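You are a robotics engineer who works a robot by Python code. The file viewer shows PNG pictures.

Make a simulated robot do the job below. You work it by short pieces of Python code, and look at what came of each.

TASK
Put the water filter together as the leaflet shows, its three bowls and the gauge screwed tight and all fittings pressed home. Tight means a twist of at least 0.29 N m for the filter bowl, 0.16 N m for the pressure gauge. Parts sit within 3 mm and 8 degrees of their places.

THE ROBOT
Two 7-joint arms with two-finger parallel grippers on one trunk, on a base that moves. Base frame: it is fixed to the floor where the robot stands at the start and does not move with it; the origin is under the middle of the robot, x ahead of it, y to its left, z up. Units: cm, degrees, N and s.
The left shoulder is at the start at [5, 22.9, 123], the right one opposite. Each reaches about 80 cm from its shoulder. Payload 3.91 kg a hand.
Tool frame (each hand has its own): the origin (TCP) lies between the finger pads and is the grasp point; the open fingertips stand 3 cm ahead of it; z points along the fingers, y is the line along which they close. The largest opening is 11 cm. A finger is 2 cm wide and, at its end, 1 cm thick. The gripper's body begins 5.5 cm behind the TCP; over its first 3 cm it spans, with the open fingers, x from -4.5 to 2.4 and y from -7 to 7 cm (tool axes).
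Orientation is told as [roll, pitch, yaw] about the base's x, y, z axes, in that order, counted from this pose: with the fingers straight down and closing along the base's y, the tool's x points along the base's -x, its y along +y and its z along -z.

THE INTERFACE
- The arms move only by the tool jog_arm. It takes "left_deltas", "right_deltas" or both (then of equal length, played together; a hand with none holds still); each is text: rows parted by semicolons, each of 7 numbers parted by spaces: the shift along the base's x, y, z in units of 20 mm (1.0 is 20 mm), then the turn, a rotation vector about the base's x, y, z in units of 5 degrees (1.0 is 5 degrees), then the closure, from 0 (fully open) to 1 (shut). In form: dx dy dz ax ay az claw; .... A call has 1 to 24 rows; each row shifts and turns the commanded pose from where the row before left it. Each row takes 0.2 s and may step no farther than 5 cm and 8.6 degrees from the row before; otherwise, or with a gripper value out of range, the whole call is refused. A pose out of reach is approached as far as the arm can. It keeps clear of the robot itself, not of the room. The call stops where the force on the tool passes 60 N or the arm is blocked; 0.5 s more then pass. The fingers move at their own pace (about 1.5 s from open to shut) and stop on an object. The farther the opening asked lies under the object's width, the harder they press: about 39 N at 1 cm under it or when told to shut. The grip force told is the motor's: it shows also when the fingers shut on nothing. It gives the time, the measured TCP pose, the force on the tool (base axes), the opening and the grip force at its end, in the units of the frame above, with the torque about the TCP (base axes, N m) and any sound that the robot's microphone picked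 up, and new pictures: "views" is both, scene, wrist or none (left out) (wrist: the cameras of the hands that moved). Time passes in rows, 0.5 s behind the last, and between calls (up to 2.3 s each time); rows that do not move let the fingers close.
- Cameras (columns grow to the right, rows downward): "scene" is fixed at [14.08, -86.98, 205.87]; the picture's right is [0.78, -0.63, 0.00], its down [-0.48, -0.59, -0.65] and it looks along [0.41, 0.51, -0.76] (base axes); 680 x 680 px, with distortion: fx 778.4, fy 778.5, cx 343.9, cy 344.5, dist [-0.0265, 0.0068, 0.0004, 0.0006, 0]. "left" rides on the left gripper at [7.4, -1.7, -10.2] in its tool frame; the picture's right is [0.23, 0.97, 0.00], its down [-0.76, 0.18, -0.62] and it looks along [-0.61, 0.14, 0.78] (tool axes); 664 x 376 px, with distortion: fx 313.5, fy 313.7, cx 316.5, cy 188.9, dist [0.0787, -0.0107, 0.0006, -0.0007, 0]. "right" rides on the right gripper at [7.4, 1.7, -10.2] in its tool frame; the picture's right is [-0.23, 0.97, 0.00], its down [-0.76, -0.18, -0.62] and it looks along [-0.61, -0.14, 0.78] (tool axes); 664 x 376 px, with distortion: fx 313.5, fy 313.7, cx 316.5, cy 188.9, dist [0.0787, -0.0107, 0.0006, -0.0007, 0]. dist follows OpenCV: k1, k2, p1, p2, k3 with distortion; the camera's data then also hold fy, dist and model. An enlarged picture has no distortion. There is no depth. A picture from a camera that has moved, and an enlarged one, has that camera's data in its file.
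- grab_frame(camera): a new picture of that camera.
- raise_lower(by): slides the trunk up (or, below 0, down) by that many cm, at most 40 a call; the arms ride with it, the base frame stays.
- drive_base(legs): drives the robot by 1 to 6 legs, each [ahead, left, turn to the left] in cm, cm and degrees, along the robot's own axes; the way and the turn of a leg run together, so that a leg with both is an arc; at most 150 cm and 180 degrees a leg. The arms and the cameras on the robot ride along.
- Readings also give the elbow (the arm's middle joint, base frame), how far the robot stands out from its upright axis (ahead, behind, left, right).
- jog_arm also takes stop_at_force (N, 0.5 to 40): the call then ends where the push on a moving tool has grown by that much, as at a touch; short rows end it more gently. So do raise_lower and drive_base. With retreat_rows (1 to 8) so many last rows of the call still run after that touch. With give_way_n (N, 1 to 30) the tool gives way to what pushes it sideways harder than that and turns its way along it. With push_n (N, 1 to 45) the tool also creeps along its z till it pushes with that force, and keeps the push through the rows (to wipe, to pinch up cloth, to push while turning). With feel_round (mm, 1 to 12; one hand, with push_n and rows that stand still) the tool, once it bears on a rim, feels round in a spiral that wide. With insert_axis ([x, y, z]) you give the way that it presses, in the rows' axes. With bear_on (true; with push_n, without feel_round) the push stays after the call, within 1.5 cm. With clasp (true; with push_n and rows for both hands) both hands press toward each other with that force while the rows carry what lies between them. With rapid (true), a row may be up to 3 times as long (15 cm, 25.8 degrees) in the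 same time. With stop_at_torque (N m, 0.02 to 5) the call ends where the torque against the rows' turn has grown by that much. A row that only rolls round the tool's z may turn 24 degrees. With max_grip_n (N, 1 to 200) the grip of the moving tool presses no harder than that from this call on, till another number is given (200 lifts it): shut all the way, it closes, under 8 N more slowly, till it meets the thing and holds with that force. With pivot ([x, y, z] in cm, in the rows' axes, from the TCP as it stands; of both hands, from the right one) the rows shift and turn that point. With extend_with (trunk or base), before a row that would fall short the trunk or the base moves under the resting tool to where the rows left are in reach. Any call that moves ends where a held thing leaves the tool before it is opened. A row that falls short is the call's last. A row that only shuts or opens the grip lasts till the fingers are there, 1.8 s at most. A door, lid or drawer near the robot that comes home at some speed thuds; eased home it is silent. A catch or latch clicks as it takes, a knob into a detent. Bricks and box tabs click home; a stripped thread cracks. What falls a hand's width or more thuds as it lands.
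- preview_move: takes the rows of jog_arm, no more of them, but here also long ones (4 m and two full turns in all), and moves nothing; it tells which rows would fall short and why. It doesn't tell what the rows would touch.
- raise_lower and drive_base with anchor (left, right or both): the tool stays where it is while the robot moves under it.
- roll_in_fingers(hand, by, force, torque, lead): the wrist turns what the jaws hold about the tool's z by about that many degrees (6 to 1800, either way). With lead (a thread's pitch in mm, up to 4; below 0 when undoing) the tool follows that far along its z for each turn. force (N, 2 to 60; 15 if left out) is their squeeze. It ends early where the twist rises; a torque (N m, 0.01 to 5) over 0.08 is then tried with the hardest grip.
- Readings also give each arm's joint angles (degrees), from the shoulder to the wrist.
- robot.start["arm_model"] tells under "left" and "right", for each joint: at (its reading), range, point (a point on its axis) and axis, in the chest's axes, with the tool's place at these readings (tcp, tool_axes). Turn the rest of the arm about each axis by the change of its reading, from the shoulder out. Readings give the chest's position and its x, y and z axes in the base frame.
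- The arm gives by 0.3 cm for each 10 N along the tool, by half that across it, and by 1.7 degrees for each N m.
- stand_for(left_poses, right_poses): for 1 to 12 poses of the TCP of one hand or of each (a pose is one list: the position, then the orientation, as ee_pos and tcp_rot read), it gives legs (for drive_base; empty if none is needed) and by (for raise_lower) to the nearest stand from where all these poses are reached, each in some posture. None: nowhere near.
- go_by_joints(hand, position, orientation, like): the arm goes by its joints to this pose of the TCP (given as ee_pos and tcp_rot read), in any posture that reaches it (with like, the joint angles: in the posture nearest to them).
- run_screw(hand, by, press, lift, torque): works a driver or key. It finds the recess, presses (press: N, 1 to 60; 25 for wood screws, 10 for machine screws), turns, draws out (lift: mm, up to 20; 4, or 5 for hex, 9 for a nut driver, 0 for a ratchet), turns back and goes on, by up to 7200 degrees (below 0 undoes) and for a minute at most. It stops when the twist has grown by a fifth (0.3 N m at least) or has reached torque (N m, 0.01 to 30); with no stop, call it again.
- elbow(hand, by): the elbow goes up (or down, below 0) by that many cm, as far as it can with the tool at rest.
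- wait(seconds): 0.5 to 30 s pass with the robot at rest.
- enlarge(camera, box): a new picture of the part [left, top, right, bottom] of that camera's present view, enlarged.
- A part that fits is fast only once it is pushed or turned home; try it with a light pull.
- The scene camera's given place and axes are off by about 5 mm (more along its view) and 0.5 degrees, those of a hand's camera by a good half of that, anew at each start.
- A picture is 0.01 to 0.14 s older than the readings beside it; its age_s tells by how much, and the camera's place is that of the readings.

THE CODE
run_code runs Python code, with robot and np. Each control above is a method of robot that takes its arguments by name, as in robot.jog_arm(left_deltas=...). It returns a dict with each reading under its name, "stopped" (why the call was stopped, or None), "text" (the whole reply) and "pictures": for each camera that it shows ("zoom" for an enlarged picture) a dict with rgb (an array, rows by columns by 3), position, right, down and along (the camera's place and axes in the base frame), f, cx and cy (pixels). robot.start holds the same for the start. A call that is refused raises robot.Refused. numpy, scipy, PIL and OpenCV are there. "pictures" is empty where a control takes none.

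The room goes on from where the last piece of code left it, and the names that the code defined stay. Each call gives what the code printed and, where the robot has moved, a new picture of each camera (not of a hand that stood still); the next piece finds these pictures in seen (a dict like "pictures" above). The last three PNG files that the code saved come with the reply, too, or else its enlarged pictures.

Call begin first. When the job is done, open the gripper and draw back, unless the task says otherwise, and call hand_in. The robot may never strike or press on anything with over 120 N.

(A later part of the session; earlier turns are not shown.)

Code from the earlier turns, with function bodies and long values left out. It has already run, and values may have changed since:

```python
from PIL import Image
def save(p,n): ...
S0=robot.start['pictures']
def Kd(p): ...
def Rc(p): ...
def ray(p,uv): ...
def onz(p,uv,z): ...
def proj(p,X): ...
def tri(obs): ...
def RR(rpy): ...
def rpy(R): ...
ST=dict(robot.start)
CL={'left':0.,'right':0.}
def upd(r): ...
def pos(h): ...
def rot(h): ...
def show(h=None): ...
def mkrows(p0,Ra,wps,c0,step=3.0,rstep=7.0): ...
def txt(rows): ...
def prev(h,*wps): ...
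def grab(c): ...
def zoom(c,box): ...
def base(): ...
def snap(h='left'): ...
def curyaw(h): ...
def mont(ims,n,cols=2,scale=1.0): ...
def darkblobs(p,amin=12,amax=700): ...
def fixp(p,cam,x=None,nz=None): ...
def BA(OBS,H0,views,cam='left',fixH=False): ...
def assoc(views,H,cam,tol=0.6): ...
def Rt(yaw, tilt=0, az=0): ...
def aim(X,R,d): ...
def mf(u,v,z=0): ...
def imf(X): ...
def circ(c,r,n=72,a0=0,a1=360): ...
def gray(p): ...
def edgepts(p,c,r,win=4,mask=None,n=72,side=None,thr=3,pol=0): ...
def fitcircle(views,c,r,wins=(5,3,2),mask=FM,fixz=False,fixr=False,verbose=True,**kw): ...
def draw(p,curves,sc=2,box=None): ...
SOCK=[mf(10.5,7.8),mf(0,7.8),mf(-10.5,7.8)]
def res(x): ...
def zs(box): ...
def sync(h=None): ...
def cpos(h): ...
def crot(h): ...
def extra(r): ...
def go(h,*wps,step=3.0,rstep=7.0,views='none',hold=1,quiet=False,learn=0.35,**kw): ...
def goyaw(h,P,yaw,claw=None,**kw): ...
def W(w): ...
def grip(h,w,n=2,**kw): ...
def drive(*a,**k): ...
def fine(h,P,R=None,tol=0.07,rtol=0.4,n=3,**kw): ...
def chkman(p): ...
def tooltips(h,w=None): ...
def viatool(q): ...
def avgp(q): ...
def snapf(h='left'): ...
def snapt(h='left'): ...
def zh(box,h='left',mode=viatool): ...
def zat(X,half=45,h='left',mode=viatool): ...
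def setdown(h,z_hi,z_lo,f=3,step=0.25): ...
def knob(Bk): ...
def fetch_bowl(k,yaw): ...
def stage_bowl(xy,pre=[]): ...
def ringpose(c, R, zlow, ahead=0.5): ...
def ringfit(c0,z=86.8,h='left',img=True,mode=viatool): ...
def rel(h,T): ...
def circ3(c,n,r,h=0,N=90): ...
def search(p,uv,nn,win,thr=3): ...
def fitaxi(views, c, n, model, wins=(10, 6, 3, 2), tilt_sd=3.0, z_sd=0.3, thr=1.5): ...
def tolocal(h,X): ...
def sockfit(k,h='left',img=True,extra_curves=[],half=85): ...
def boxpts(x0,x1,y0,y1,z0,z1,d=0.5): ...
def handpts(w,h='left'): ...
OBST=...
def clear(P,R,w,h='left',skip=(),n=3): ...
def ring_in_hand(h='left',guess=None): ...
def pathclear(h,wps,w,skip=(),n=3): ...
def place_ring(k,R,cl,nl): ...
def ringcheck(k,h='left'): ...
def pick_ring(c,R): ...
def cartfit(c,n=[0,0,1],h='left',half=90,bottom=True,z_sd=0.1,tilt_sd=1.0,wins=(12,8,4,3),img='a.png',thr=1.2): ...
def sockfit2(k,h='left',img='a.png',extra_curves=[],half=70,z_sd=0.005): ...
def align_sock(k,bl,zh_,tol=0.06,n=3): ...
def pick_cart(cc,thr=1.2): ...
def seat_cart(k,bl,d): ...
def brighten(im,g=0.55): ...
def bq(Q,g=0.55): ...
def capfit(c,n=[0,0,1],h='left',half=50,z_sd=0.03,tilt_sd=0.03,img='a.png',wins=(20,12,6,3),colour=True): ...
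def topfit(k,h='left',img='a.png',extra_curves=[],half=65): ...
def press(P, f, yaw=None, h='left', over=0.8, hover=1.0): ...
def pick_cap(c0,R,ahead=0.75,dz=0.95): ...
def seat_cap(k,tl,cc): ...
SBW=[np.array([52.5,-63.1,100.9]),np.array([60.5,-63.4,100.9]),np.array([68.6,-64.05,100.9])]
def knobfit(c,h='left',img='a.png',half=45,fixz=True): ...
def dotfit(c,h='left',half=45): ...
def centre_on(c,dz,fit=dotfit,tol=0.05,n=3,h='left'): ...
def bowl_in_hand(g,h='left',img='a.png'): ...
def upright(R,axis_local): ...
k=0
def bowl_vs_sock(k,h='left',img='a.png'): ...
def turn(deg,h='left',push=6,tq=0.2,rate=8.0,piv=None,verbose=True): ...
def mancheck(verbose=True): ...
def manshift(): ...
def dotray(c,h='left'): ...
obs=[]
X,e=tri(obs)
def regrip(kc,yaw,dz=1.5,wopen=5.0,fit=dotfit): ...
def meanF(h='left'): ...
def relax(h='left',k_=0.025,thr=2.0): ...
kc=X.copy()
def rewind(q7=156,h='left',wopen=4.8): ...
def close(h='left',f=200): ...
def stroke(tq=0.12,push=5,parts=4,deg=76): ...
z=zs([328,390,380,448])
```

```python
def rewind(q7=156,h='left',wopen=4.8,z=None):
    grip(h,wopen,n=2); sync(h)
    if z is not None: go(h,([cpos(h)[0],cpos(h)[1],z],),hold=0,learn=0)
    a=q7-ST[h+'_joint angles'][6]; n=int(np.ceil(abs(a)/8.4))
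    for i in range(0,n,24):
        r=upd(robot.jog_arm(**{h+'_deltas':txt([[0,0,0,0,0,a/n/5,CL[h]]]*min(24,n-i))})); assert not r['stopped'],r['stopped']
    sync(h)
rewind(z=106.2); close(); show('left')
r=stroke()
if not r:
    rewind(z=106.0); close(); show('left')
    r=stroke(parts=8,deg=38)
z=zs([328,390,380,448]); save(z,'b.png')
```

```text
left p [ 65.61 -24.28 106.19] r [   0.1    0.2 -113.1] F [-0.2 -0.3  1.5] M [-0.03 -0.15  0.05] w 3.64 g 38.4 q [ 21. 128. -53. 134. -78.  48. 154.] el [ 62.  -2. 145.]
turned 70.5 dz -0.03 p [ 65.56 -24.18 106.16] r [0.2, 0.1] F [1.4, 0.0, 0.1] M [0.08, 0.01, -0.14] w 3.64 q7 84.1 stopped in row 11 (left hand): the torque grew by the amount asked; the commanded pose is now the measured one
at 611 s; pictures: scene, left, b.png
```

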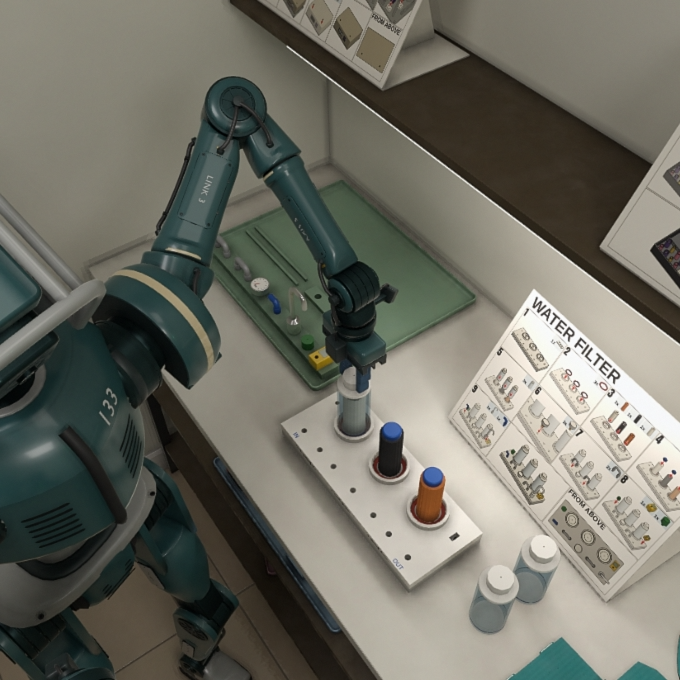

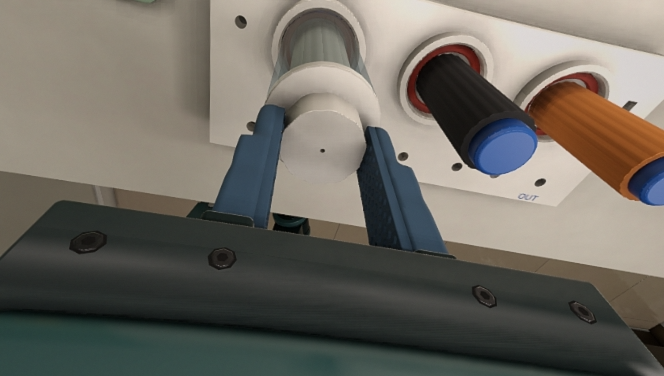

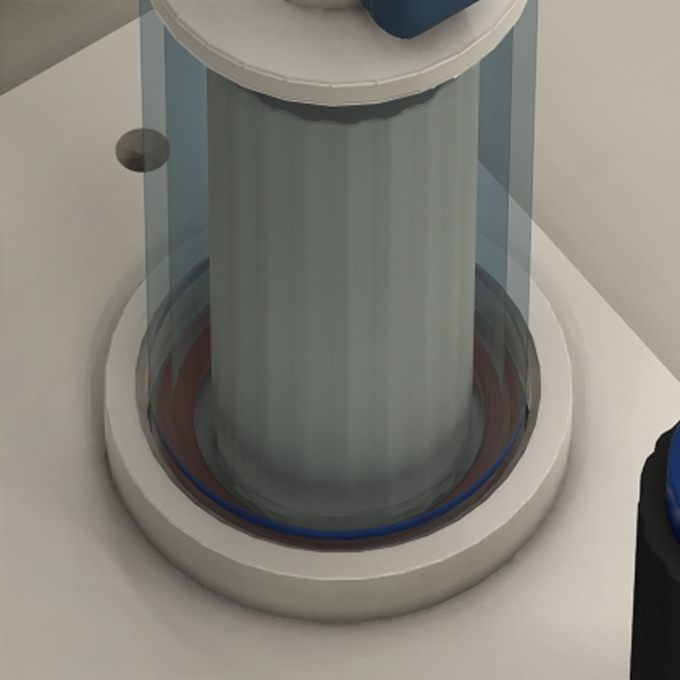

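```python
def meanM(h='left',n=3):
    M=[ST[h+'_moment']]
    for i in range(n-1):
        upd(robot.wait(seconds=0.5)); M.append(ST[h+'_moment'])
    return np.mean(M,0)
def tighten(goal,step=2.0,maxdeg=60,h='left',zper=0.25/360):
    y0=curyaw(h); tot=0; log=[]
    while tot<maxdeg:
        r=upd(robot.jog_arm(**{h+'_deltas':txt([[0,0,-zper*step/4,0,0,-step/2/5,CL[h]]]*2+[[0]*6+[CL[h]]]*2)})); sync(h); tot+=step
        M=meanM(h,3); print('cmd %.1f turned %.1f Mz %.3f'%(tot,y0-curyaw(h),M[2]),'F',ST[h+'_mean force'],'w',ST[h+'_width'],extra(r))
        if M[2]>=goal or r['stopped']: break
    return M[2]
tighten(0.36,2.0,16); manshift()
```

```text
cmd 2.0 turned 1.5 Mz 0.107 F [-1.49, -2.0, -0.2] w 3.64 
cmd 4.0 turned 3.3 Mz 0.113 F [-1.26, -1.9, 1.71] w 3.64 
cmd 6.0 turned 5.5 Mz 0.170 F [-0.34, -0.29, -0.06] w 3.64 
cmd 8.0 turned 7.2 Mz 0.157 F [-0.44, 0.52, 0.14] w 3.64 
cmd 10.0 turned 9.5 Mz 0.253 F [0.07, 0.02, 0.36] w 3.64 
cmd 12.0 turned 11.3 Mz 0.253 F [1.22, 2.2, 0.48] w 3.64 
cmd 14.0 turned 13.4 Mz 0.213 F [-0.42, 0.19, 0.15] w 3.64 
cmd 16.0 turned 15.3 Mz 0.257 F [1.83, -2.01, -0.37] w 3.64 
manifold shift {0: [-0.01, -0.01], 1: [-0.01, -0.01], 2: [-0.01, -0.01], 3: [-0.01, -0.0], 4: [-0.0, -0.0], 5: [0.0, -0.01], 6: [-0.0, -0.0], 7: [-0.0, 0.0], 8: [0.0, -0.0]}
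at 627 s; pictures: scene, left, 671_zoom.png
```

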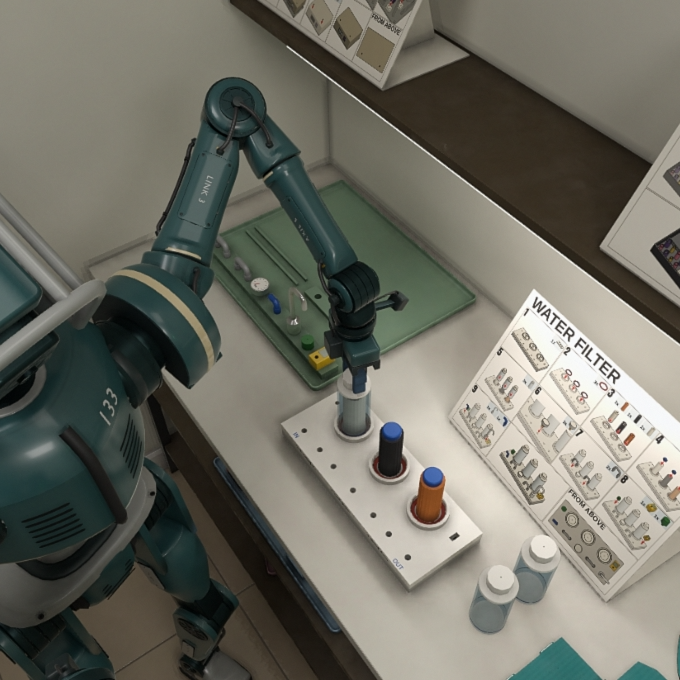

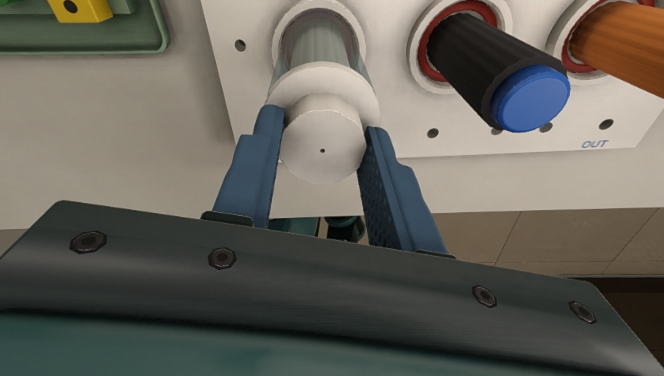

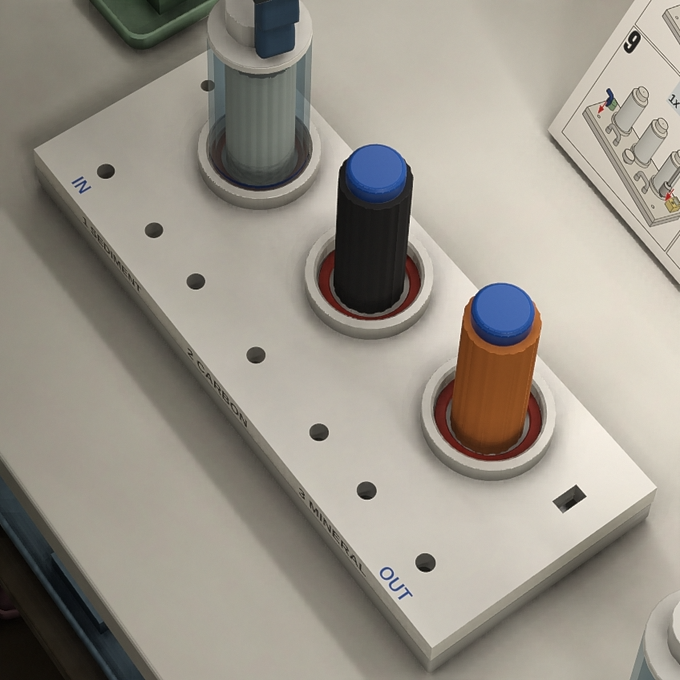

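```python
tighten(0.385,2.0,24); manshift(); save(zs([328,390,380,448]),'b.png')
```

```text
cmd 2.0 turned 2.0 Mz 0.253 F [0.25, -0.02, -0.18] w 3.64 
cmd 4.0 turned 3.8 Mz 0.330 F [0.17, -0.46, 0.22] w 3.64 
cmd 6.0 turned 5.8 Mz 0.313 F [-0.54, -0.03, -0.01] w 3.64 
cmd 8.0 turned 7.6 Mz 0.427 F [-0.43, -0.6, 0.34] w 3.64 
manifold shift {0: [-0.01, -0.01], 1: [-0.01, -0.01], 2: [-0.01, -0.01], 3: [-0.0, -0.0], 4: [-0.0, -0.0], 5: [0.0, -0.01], 6: [-0.0, -0.0], 7: [-0.0, 0.0], 8: [-0.0, -0.0]}
at 634 s; pictures: scene, left, b.png
```

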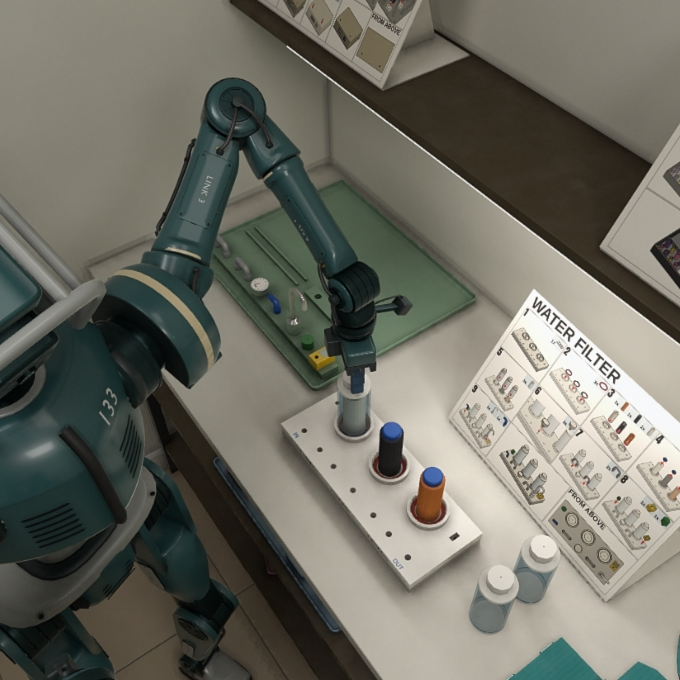

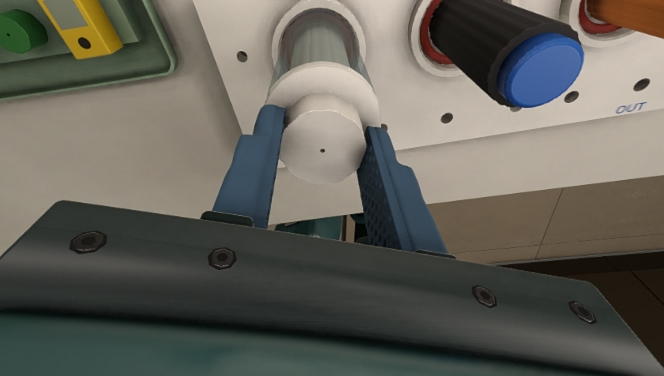

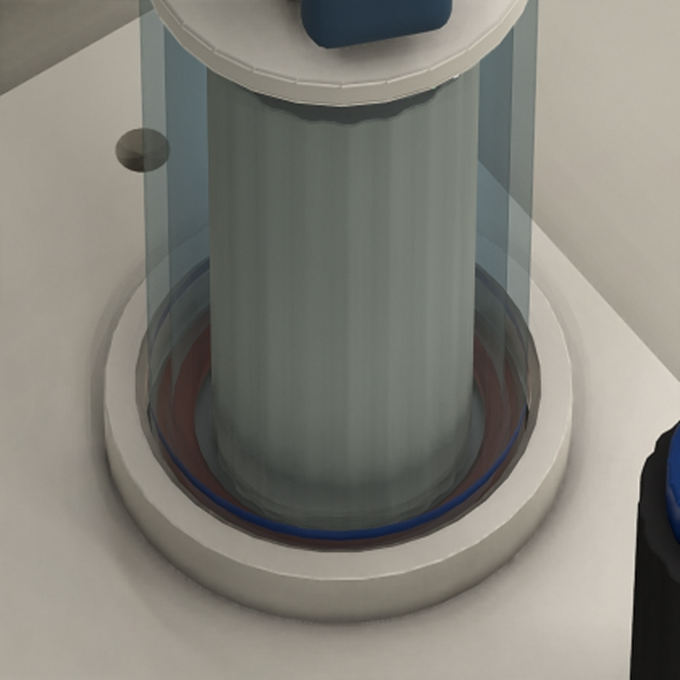

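```python
grip('left',5.2,n=3); sync('left')
kc=SOCK[0]+[0,0,14.9]; obs=[]
go('left',([kc[0],kc[1],kc[2]+4.2],))
for yaw in (150,60,240):
    goyaw('left',[kc[0],kc[1],kc[2]+4.2],yaw,hold=2); Q,uv=dotray(kc); obs.append((Q,uv))
X,e=tri(obs); print('seated knob',X-SOCK[0],e); show('left')
OBST['c0']=(SOCK[0][0],SOCK[0][1],2.9,104.7)
r=upd(robot.elbow(hand='left',by=-12)); sync('left'); show('left'); print(extra(r))
r=go('left',([62,-45,111],RR([0,0,200])),(SBW[1]+[0,0,8],RR([0,0,180])))
kc=SBW[1].copy(); kc[2]=100.6; obs=[]
for yaw in (180,30,105):
    goyaw('left',[kc[0],kc[1],kc[2]+4.4],yaw,hold=2); Q,uv=dotray(kc); obs.append((Q,uv))
X,e=tri(obs); print('staged knob',X,e); show('left'); save(Q,'a.png')
```

```text
seated knob [-0.03  0.02 14.85] [0.05, 0.04, 0.04]
left p [ 65.61 -24.19 108.76] r [   0.2    0.  -120. ] F [ 0.2 -0.5 -0.8] M [-0.02 -0.02  0.01] w 5.25 g 0.0 q [ 19. 134. -50. 134. -70.  46. 141.] el [ 60.  -3. 148.]
left p [ 65.6  -24.28 108.65] r [   0.3    0.  -120.3] F [0.2 0.  0.7] M [-0.03  0.   -0.01] w 5.25 g 0.1 q [ 58. 120. -70. 134. -84.  74. 148.] el [ 63.   5. 136.]

staged knob [ 60.48 -63.29 100.45] [0.08, 0.04, 0.03]
left p [ 60.63 -63.41 105.11] r [ -0.1  -0.1 105.3] F [ 0.  -0.6  0.1] M [-0.01 -0.01 -0.01] w 5.25 g 0.0 q [  75.   36.  -70.   68. -105.   95.   25.] el [ 64. -34. 122.]
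at 660 s; pictures: scene, left, a.png
```

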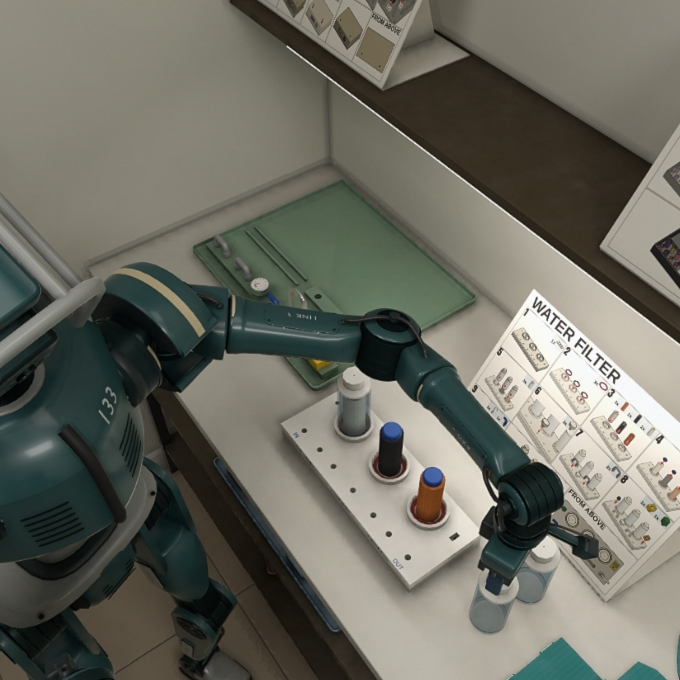

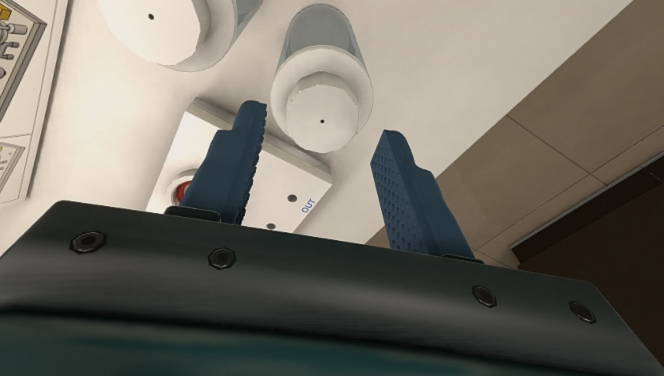

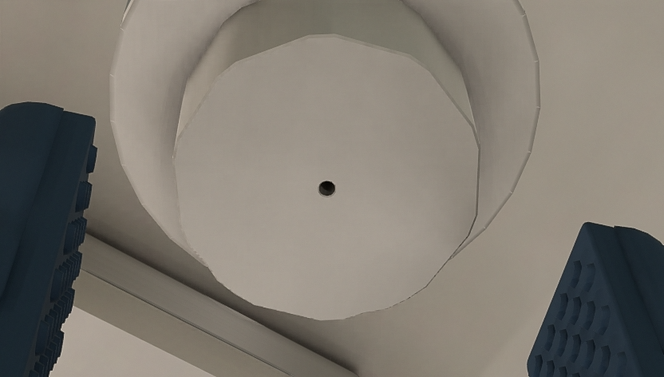

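```python
BH=14.4
def pick_bowl(kc,yaw=180):
    goyaw('left',[kc[0],kc[1],kc[2]+4.2],yaw,hold=1)
    c,Q=dotfit(kc); c=centre_on(c,1.55,n=2)
    r=go('left',(None,None,1.0),hold=3,max_grip_n=200,learn=0); show('left')
    g=tolocal('left',c)
    r=go('left',(cpos('left')+[0,0,3],),step=1.0,hold=2); show('left')
    c,Q=dotfit(pos('left')+rot('left')@g); cl=tolocal('left',c)
    Q=zh([230,0,410,102]); b0=pos('left')+rot('left')@(cl+[0,0,BH])
    b,_=fitaxi([Q],b0,[0,0,1],[(2.88,0,'near')],wins=(14,8,4,3),tilt_sd=0.02,z_sd=0.005,thr=0.7)
    Image.fromarray(draw(Q,[circ(b,2.88)],2)).save('b.png'); bl=tolocal('left',b); print('top',cl,'bottom',bl); return cl,bl
kc=np.array([60.48,-63.29,100.5])
cl,bl=pick_bowl(kc); del OBST['sb1']
k=1; Rb=upright(RR([0,0,225]),bl-cl)
T=SOCK[k]+[0,0,13.0]-Rb@bl
path=[([60,-63,112],RR([0,0,180])),([60,-55,119.5],RR([0,0,190])),(T+[0,0,1],Rb),(T,Rb)]
print(prev('left',*path,(T-[0,0,12],Rb)))
r=go('left',*path,step=2.5,hold=2); show('left')
b=pos('left')+rot('left')@bl; print(b-SOCK[k])
Q=zh([200,0,440,136]); Image.fromarray(draw(Q,[circ(b,2.88),circ(SOCK[k]+[0,0,11.45],1.6),circ(SOCK[k]+[0,0,10.5],1.97)],2)).save('a.png')
```

```text
need [ 0.14 -0.05  0.11]
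need [-0.07  0.04 -0.11]
left p [ 60.47 -63.19 101.99] r [ -0.1  -0.1 179.9] F [ 0.9  0.7 -0.3] M [0.   0.02 0.02] w 3.53 g 39.2 q [  69.   35.  -66.   67. -110.   94.   99.] el [ 63. -33. 120.]
left p [ 60.39 -63.32 104.85] r [ -0.1  -0.1 179.9] F [ 0.3 -0.4 -1.3] M [-0.01  0.01  0.  ] w 3.53 g 38.8 q [  72.   36.  -65.   68. -109.   97.  100.] el [ 63. -34. 121.]
fit [ 60.47 -63.32  88.96] lean [-0.  0.] n 42 mad px 0.27
top [0.05 0.02 1.49] bottom [ 0.1   0.02 15.89]
every row is in reach
left p [ 64.85 -34.62 118.62] r [  -0.1   -0.1 -134.9] F [ 0.5 -0.6 -1.2] M [-0.01  0.   -0.01] w 3.53 g 38.4 q [ 96.  91. -77. 121. -79. 107. 149.] el [ 70.  -6. 128.]
[-0.05  0.15 13.07]
at 672 s; pictures: scene, left, b.png, a.png
```

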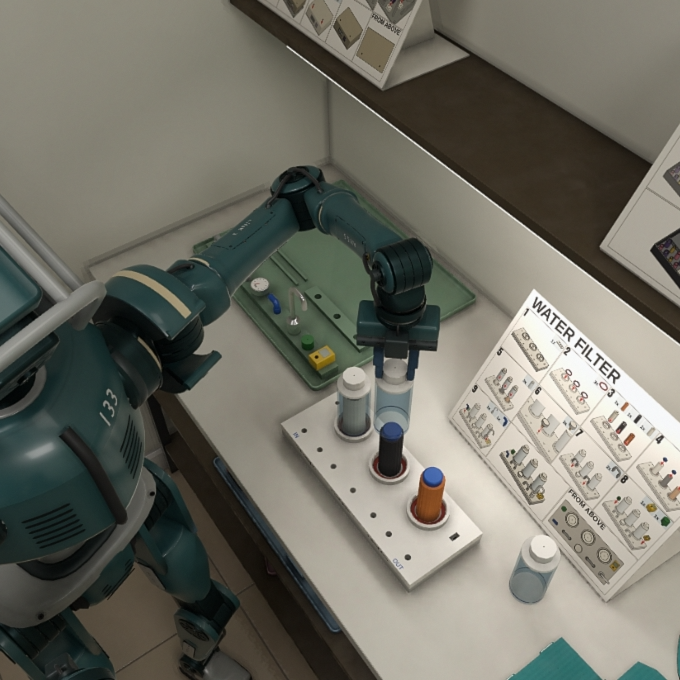

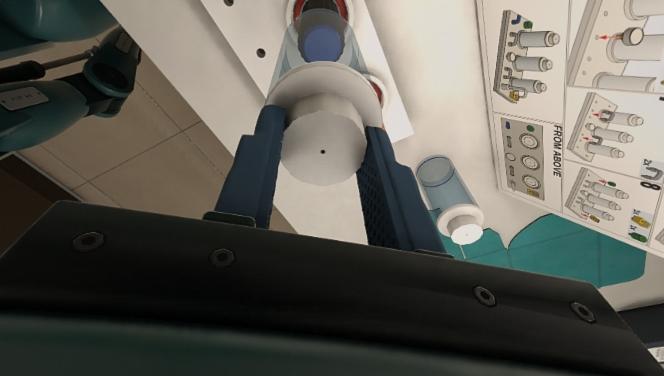

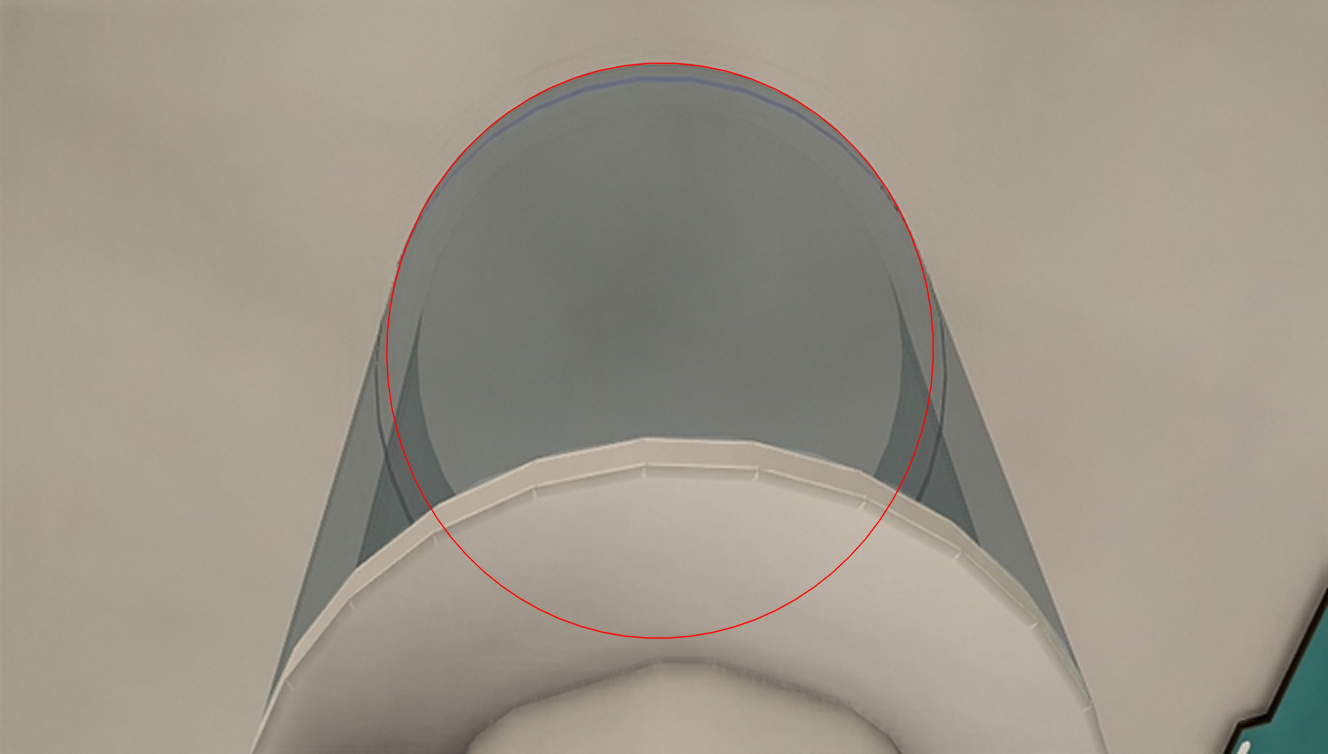

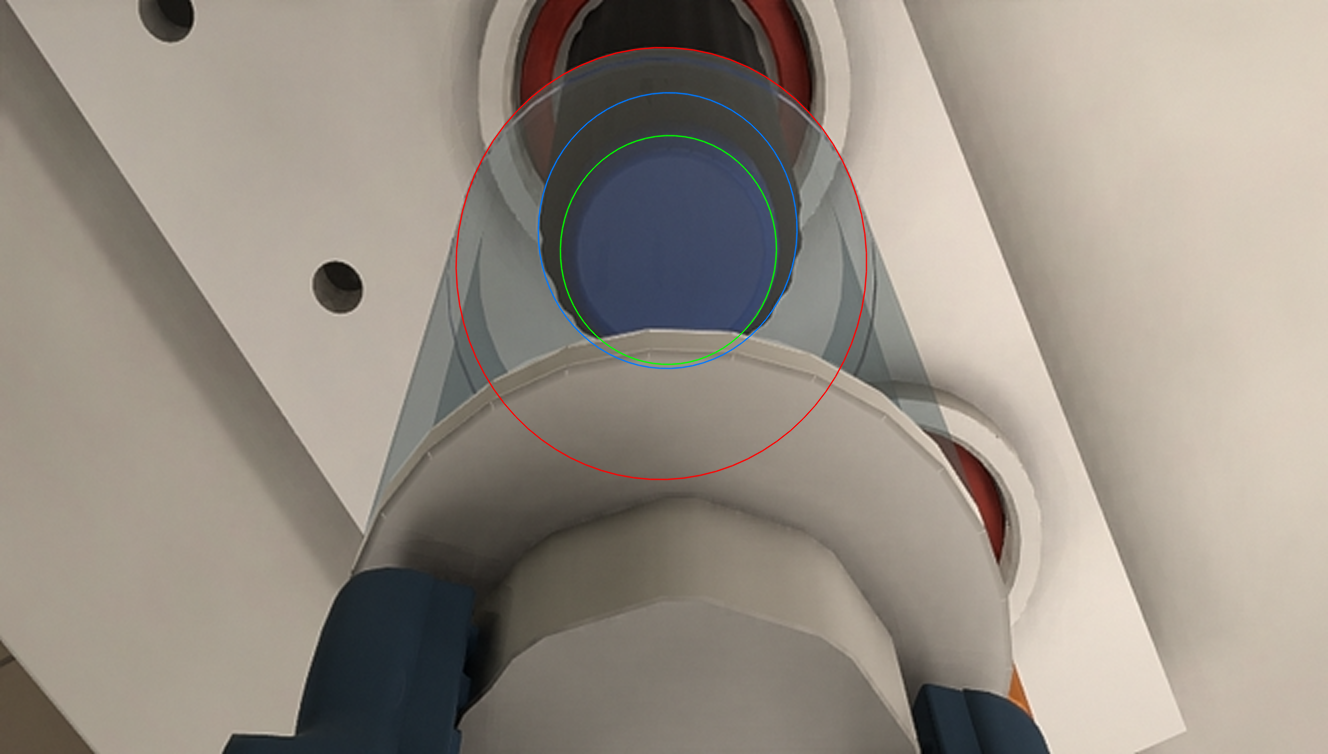

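```python
def lower_bowl(k,bl,Rb):
    r=go('left',(SOCK[k]+[0,0,2.1]-Rb@bl,Rb),step=0.5,stop_at_force=3,hold=2); show('left'); assert not r['stopped']
    for i in range(3):
        b=pos('left')+rot('left')@bl; cc=sockfit2(k,extra_curves=[circ(b,2.88)],half=55); d=cc-b; print('need',d); assert np.linalg.norm(d[:2])<0.5
        if np.linalg.norm(d[:2])<0.07 and d[2]>-1.9: break
        r=go('left',(cpos('left')+[d[0]*0.8,d[1]*0.8,d[2]+1.7],),step=0.3,stop_at_force=3,learn=0)
        if r['stopped']: break
    r=go('left',(cpos('left')+[0,0,-1.2],),step=0.08,stop_at_force=4,learn=0,hold=0); show('left')
    b=pos('left')+rot('left')@bl; print('bottom rel',b-SOCK[k])
    u=proj(fixp(S0['scene'],'scene'),SOCK[k]+[0,0,2]); save(zs([u[0]-29,u[1]-29,u[0]+29,u[1]+29]),'b.png')
lower_bowl(k,bl,Rb)
```

```text
left p [ 64.84 -34.66 107.76] r [  -0.1   -0.1 -135. ] F [ 0.1  0.4 -1. ] M [ 0.   -0.04  0.02] w 3.53 g 38.7 q [ 84.  94. -86. 124. -91.  88. 147.] el [ 69.  -5. 128.]
fit [ 65.   -34.68  89.66] lean [-0. -0.] n 66 mad px 0.46
socket off [0.05 0.03 0.  ]
need [ 0.11 -0.07 -2.21]
fit [ 65.   -34.62  89.66] lean [-0. -0.] n 71 mad px 0.41
socket off [0.05 0.09 0.  ]
need [-0.    0.01 -1.51]
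  >> stopped in row 9 (left hand): the force on the tool changed by as much as was asked; the commanded pose now lies on the row's line, as far along as the tool got
left p [ 65.02 -34.66 106.72] r [  -0.1   -0.1 -135. ] F [ 0.3 -0.8  0.5] M [ 0.02 -0.05 -0.04] w 3.49 g 37.9 q [ 82.  94. -87. 124. -92.  86. 147.] el [ 69.  -5. 128.]
bottom rel [0.12 0.11 1.17]
at 680 s; pictures: scene, left, a.png, b.png
```

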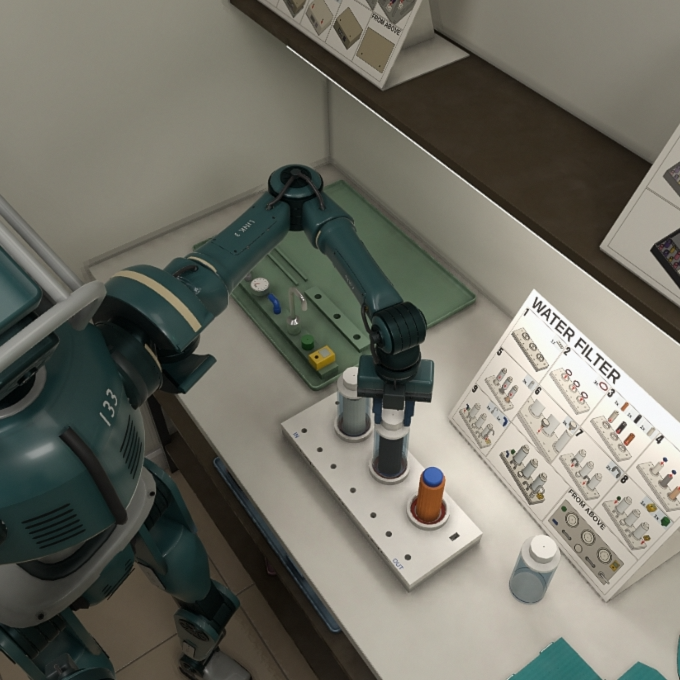

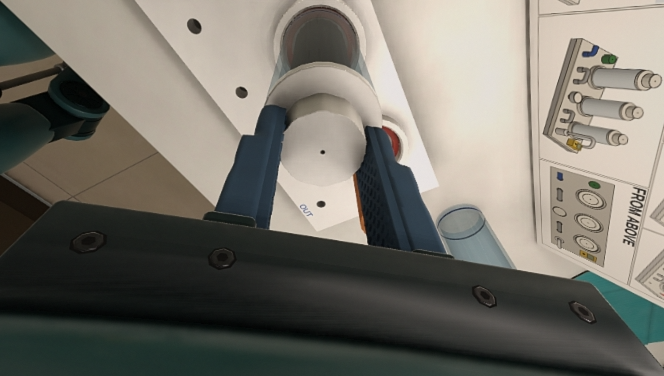

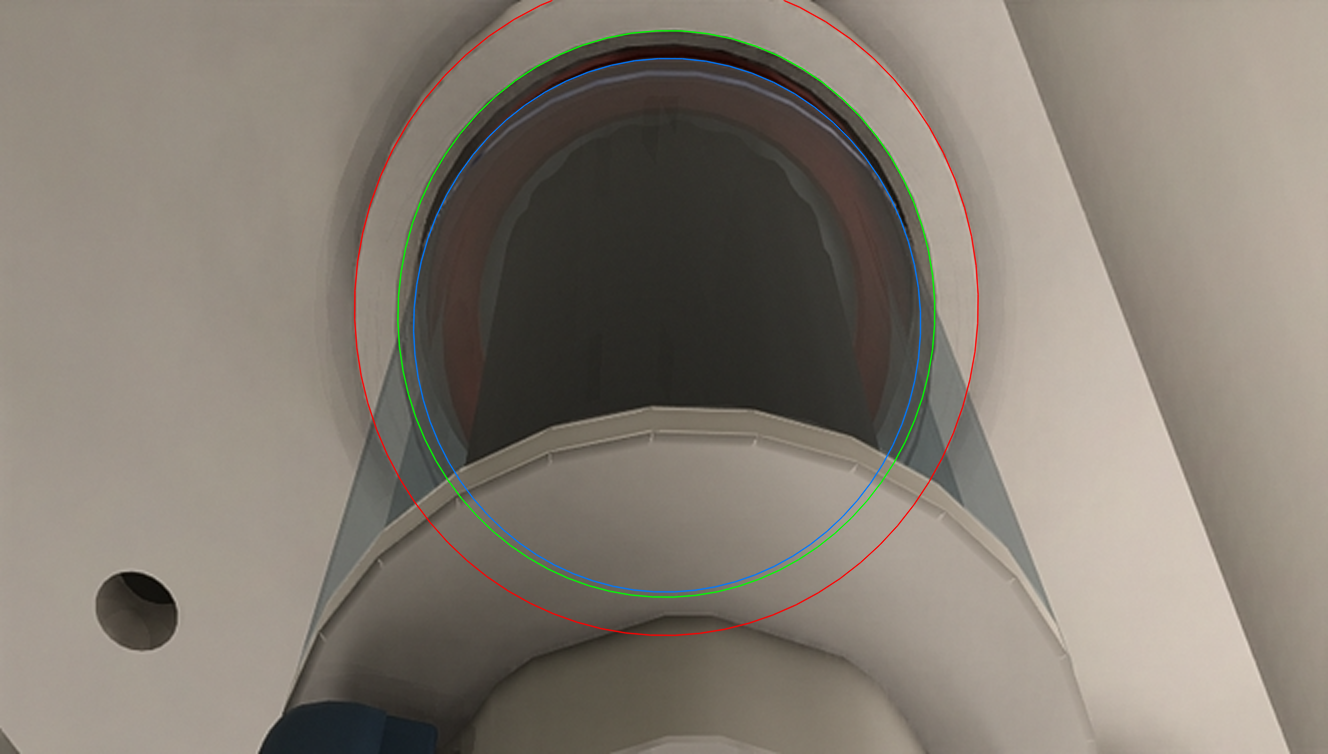

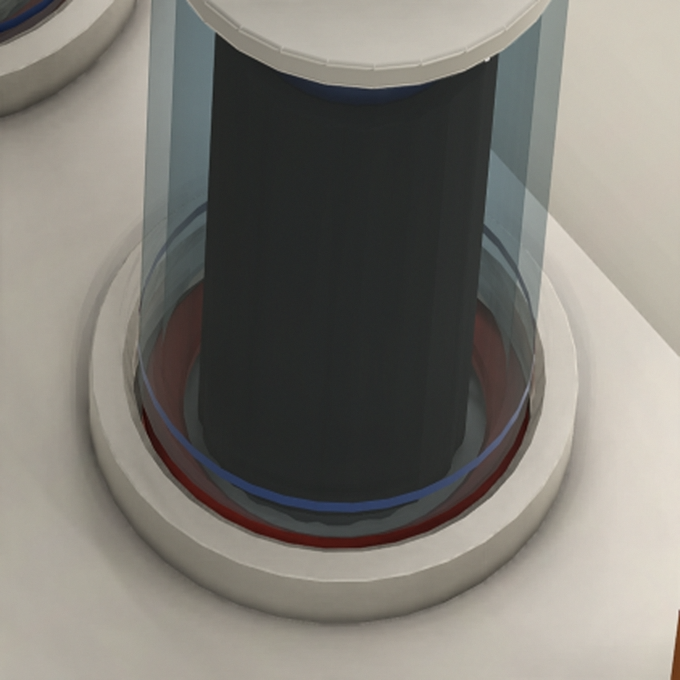

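```python
TURN={'a':0.}
_turn=turn
def turn(deg,**kw):
    y0=curyaw('left'); r=_turn(deg,**kw); TURN['a']+=y0-curyaw('left'); return r
def screw_down(ztcp0,pitch=0.25,maxstrokes=5,tq=0.12,push=5,wopen=4.8,first=True,force=200):
    for s_ in range(maxstrokes):
        if s_>0 or not first:
            rewind(z=ztcp0-pitch*TURN['a']/360,wopen=wopen); close(f=force); show('left')
        deg=(ST['left_joint angles'][6]+150)/4
        r=stroke(tq=tq,push=push,deg=deg); print('total',round(TURN['a']))
        if r: return r
TURN['a']=0
r=screw_down(106.8,maxstrokes=4)
```

```text
turned 74.5 dz -0.05 p [ 65.01 -34.61 106.67] r [-0.1, -0.3] F [0.1, 0.6, 5.3] M [0.04, 0.03, 0.03] w 3.45 q7 72.8 
turned 74.0 dz 0.00 p [ 64.97 -34.61 106.67] r [-0.1, -0.2] F [0.5, 1.3, 5.3] M [0.06, 0.05, 0.01] w 3.45 q7 -1.3 
turned 74.1 dz -0.08 p [ 64.96 -34.79 106.59] r [-0.1, -0.2] F [0.9, 0.4, 5.5] M [0.06, 0.04, 0.01] w 3.45 q7 -75.3 
turned 74.9 dz -0.05 p [ 64.94 -34.83 106.54] r [0.0, -0.1] F [1.3, 0.4, 5.9] M [0.02, 0.05, 0.02] w 3.45 q7 -150.1 
total 297
left p [ 65.   -34.63 106.38] r [   0.    0. -126.] F [0.5 0.  0.4] M [ 0.02 -0.03  0.04] w 3.56 g 39.1 q [ 56.  94. -62. 124. -91.  83. 156.] el [ 70.  -5. 129.]
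turned 76.3 dz -0.06 p [ 64.99 -34.62 106.32] r [-0.1, 0.0] F [0.2, 0.2, 4.8] M [-0.01, 0.06, 0.07] w 3.56 q7 80.1 
turned 76.7 dz -0.15 p [ 64.97 -34.6  106.17] r [0.0, -0.1] F [-0.1, 0.8, 4.5] M [0.03, 0.04, 0.03] w 3.56 q7 3.4 
turned 76.4 dz -0.05 p [ 64.98 -34.61 106.12] r [-0.1, 0.0] F [1.0, 1.0, 5.4] M [0.05, 0.05, 0.06] w 3.56 q7 -72.9 
turned 76.7 dz 0.10 p [ 64.92 -34.82 106.22] r [0.0, 0.0] F [0.6, 0.9, 4.6] M [0.04, 0.04, 0.07] w 3.56 q7 -149.7 
total 604
left p [ 65.02 -34.72 106.08] r [  -0.1   -0.1 -126.6] F [ 0.4  0.1 -0.8] M [0.01 0.   0.01] w 3.68 g 38.8 q [ 44.  95. -51. 124. -91.  82. 156.] el [ 69.  -5. 129.]
turned 76.4 dz -0.13 p [ 65.04 -34.73 105.95] r [0.0, 0.0] F [0.5, 1.1, 6.7] M [0.07, 0.04, 0.05] w 3.68 q7 79.4 
turned 76.5 dz -0.06 p [ 64.87 -34.72 105.89] r [0.0, 0.0] F [0.3, -0.1, 4.8] M [0.04, 0.08, 0.04] w 3.68 q7 2.8 
turned 76.5 dz -0.05 p [ 64.86 -34.71 105.84] r [0.0, -0.1] F [0.0, 0.0, 4.0] M [0.07, -0.03, 0.06] w 3.68 q7 -73.5 
turned 76.7 dz 0.02 p [ 65.06 -34.7  105.86] r [0.0, -0.1] F [-0.2, 0.4, 4.4] M [0.04, 0.01, 0.04] w 3.68 q7 -150.2 
total 910
left p [ 64.98 -34.57 106.29] r [   0.1   -0.3 -126.7] F [-0.2  0.2  0.8] M [ 0.01 -0.04 -0.02] w 3.7 g 39.0 q [ 34.  97. -41. 124. -90.  81. 156.] el [ 69.  -5. 130.]
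turned 76.0 dz -0.16 p [ 64.96 -34.59 106.13] r [0.2, 0.0] F [1.6, -0.1, 3.6] M [0.08, 0.02, 0.06] w 3.7 q7 79.4 
  relaxed [ 2.51 -1.59  3.99] -> [0.3, 0.63, 6.85]
turned 76.5 dz -0.11 p [ 64.98 -34.74 106.02] r [0.1, -0.1] F [-2.9, -0.5, 3.7] M [0.11, -0.08, 0.1] w 3.7 q7 2.8 
  relaxed [-2.14 -0.75  5.77] -> [-0.95, -1.81, 4.5]
turned 14.9 dz -0.01 p [ 64.97 -34.73 106.01] r [0.2, 0.0] F [0.6, -0.2, 0.4] M [0.07, -0.03, -0.16] w 3.7 q7 -11.9 stopped in row 4 (left hand): the torque grew by the amount asked; the commanded pose is now the measured one
total 1077
at 753 s; pictures: scene, left
```

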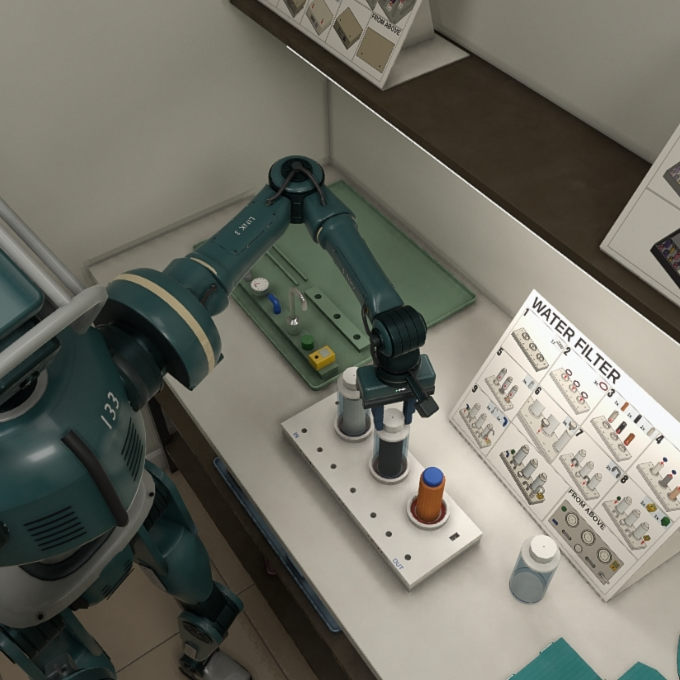

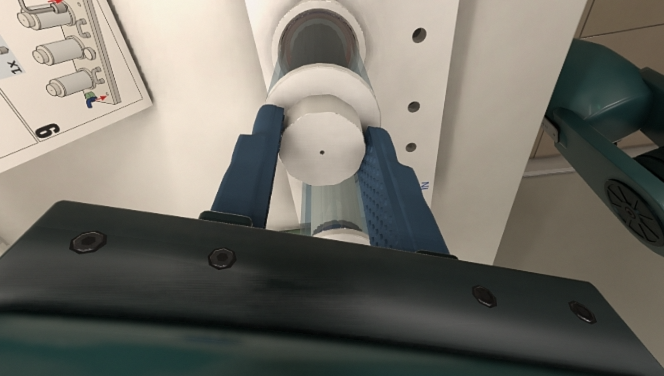

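```python
tighten(0.385,2.0,34); manshift(); u=proj(fixp(S0['scene'],'scene'),SOCK[k]+[0,0,2]); save(zs([u[0]-29,u[1]-29,u[0]+29,u[1]+29]),'b.png')
```

```text
cmd 2.0 turned 1.4 Mz 0.143 F [-0.03, 0.2, 0.37] w 3.7 
cmd 4.0 turned 3.6 Mz 0.143 F [0.31, -0.36, 0.0] w 3.7 
cmd 6.0 turned 5.4 Mz 0.190 F [-0.14, 0.35, -0.02] w 3.7 
cmd 8.0 turned 7.6 Mz 0.227 F [0.28, -0.32, -0.03] w 3.7 
cmd 10.0 turned 9.5 Mz 0.247 F [-0.22, 0.26, -0.33] w 3.7 
cmd 12.0 turned 11.4 Mz 0.260 F [-1.85, -2.34, 0.2] w 3.7 
cmd 14.0 turned 13.5 Mz 0.287 F [-2.23, 1.6, 0.1] w 3.7 
cmd 16.0 turned 15.3 Mz 0.300 F [-3.22, -0.32, 0.3] w 3.7 
cmd 18.0 turned 17.4 Mz 0.287 F [-2.91, 0.64, -0.07] w 3.73 
cmd 20.0 turned 19.3 Mz 0.257 F [-3.37, 0.28, -0.08] w 3.67 
cmd 22.0 turned 21.5 Mz 0.263 F [-2.69, 1.72, -0.17] w 3.66 
cmd 24.0 turned 23.0 Mz 0.250 F [-1.87, 1.8, 2.14] w 3.66 
cmd 26.0 turned 25.2 Mz 0.237 F [-0.03, 0.27, 2.74] w 3.63 
cmd 28.0 turned 27.5 Mz 0.177 F [-2.65, 2.09, 0.3] w 3.59 
cmd 30.0 turned 29.3 Mz 0.143 F [-0.48, 0.02, 0.25] w 3.54 
cmd 32.0 turned 31.7 Mz 0.073 F [-2.28, 1.98, 0.18] w 3.53 
cmd 34.0 turned 33.5 Mz 0.007 F [-2.18, 1.69, 0.13] w 3.49 
manifold shift {0: [-0.0, -0.0], 1: [-0.0, -0.0], 2: [-0.0, -0.0], 3: [-0.0, -0.0], 4: [0.0, -0.0], 5: [0.0, -0.01], 6: [0.0, -0.0], 7: [0.0, 0.0], 8: [0.01, -0.0]}
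at 786 s; pictures: scene, left, b.png
```

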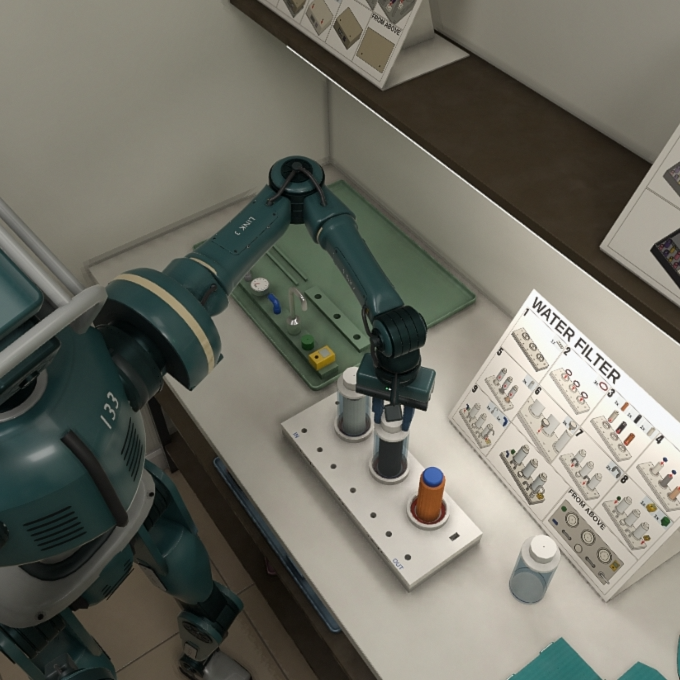

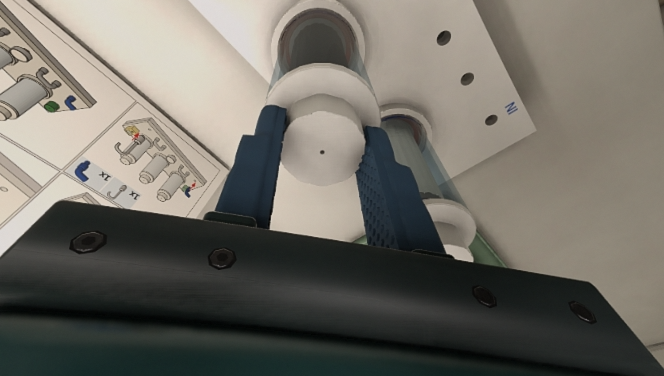

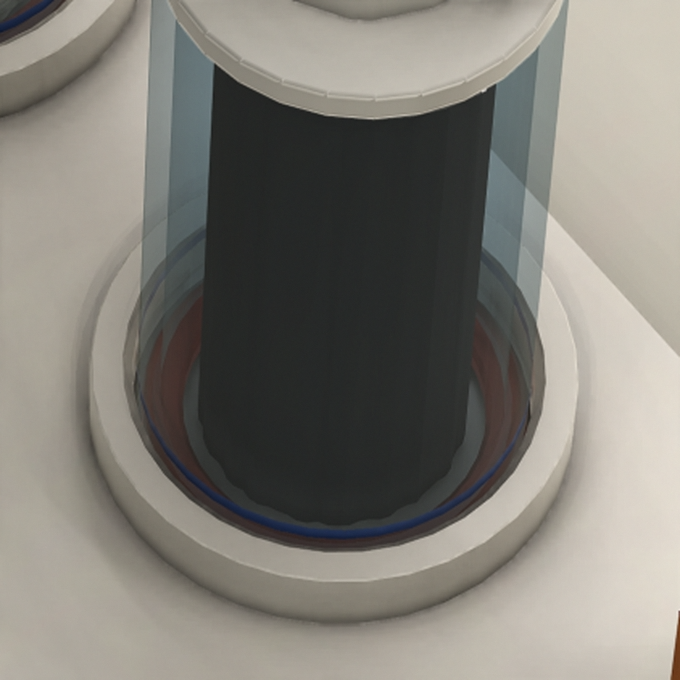

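```python
tighten(0.385,2.0,20); manshift()
```

```text
cmd 2.0 turned 1.8 Mz 0.220 F [-2.5, 1.56, -0.27] w 3.49 
cmd 4.0 turned 3.8 Mz 0.383 F [-2.15, 1.83, 0.1] w 3.44 
cmd 6.0 turned 5.7 Mz 0.437 F [-2.24, 1.49, 0.29] w 3.44 
manifold shift {0: [-0.0, -0.0], 1: [-0.0, -0.0], 2: [-0.0, -0.0], 3: [-0.0, -0.0], 4: [0.0, -0.0], 5: [0.0, -0.01], 6: [0.0, -0.0], 7: [0.0, 0.01], 8: [0.01, -0.0]}
at 792 s; pictures: scene, left, 824_zoom.png
```

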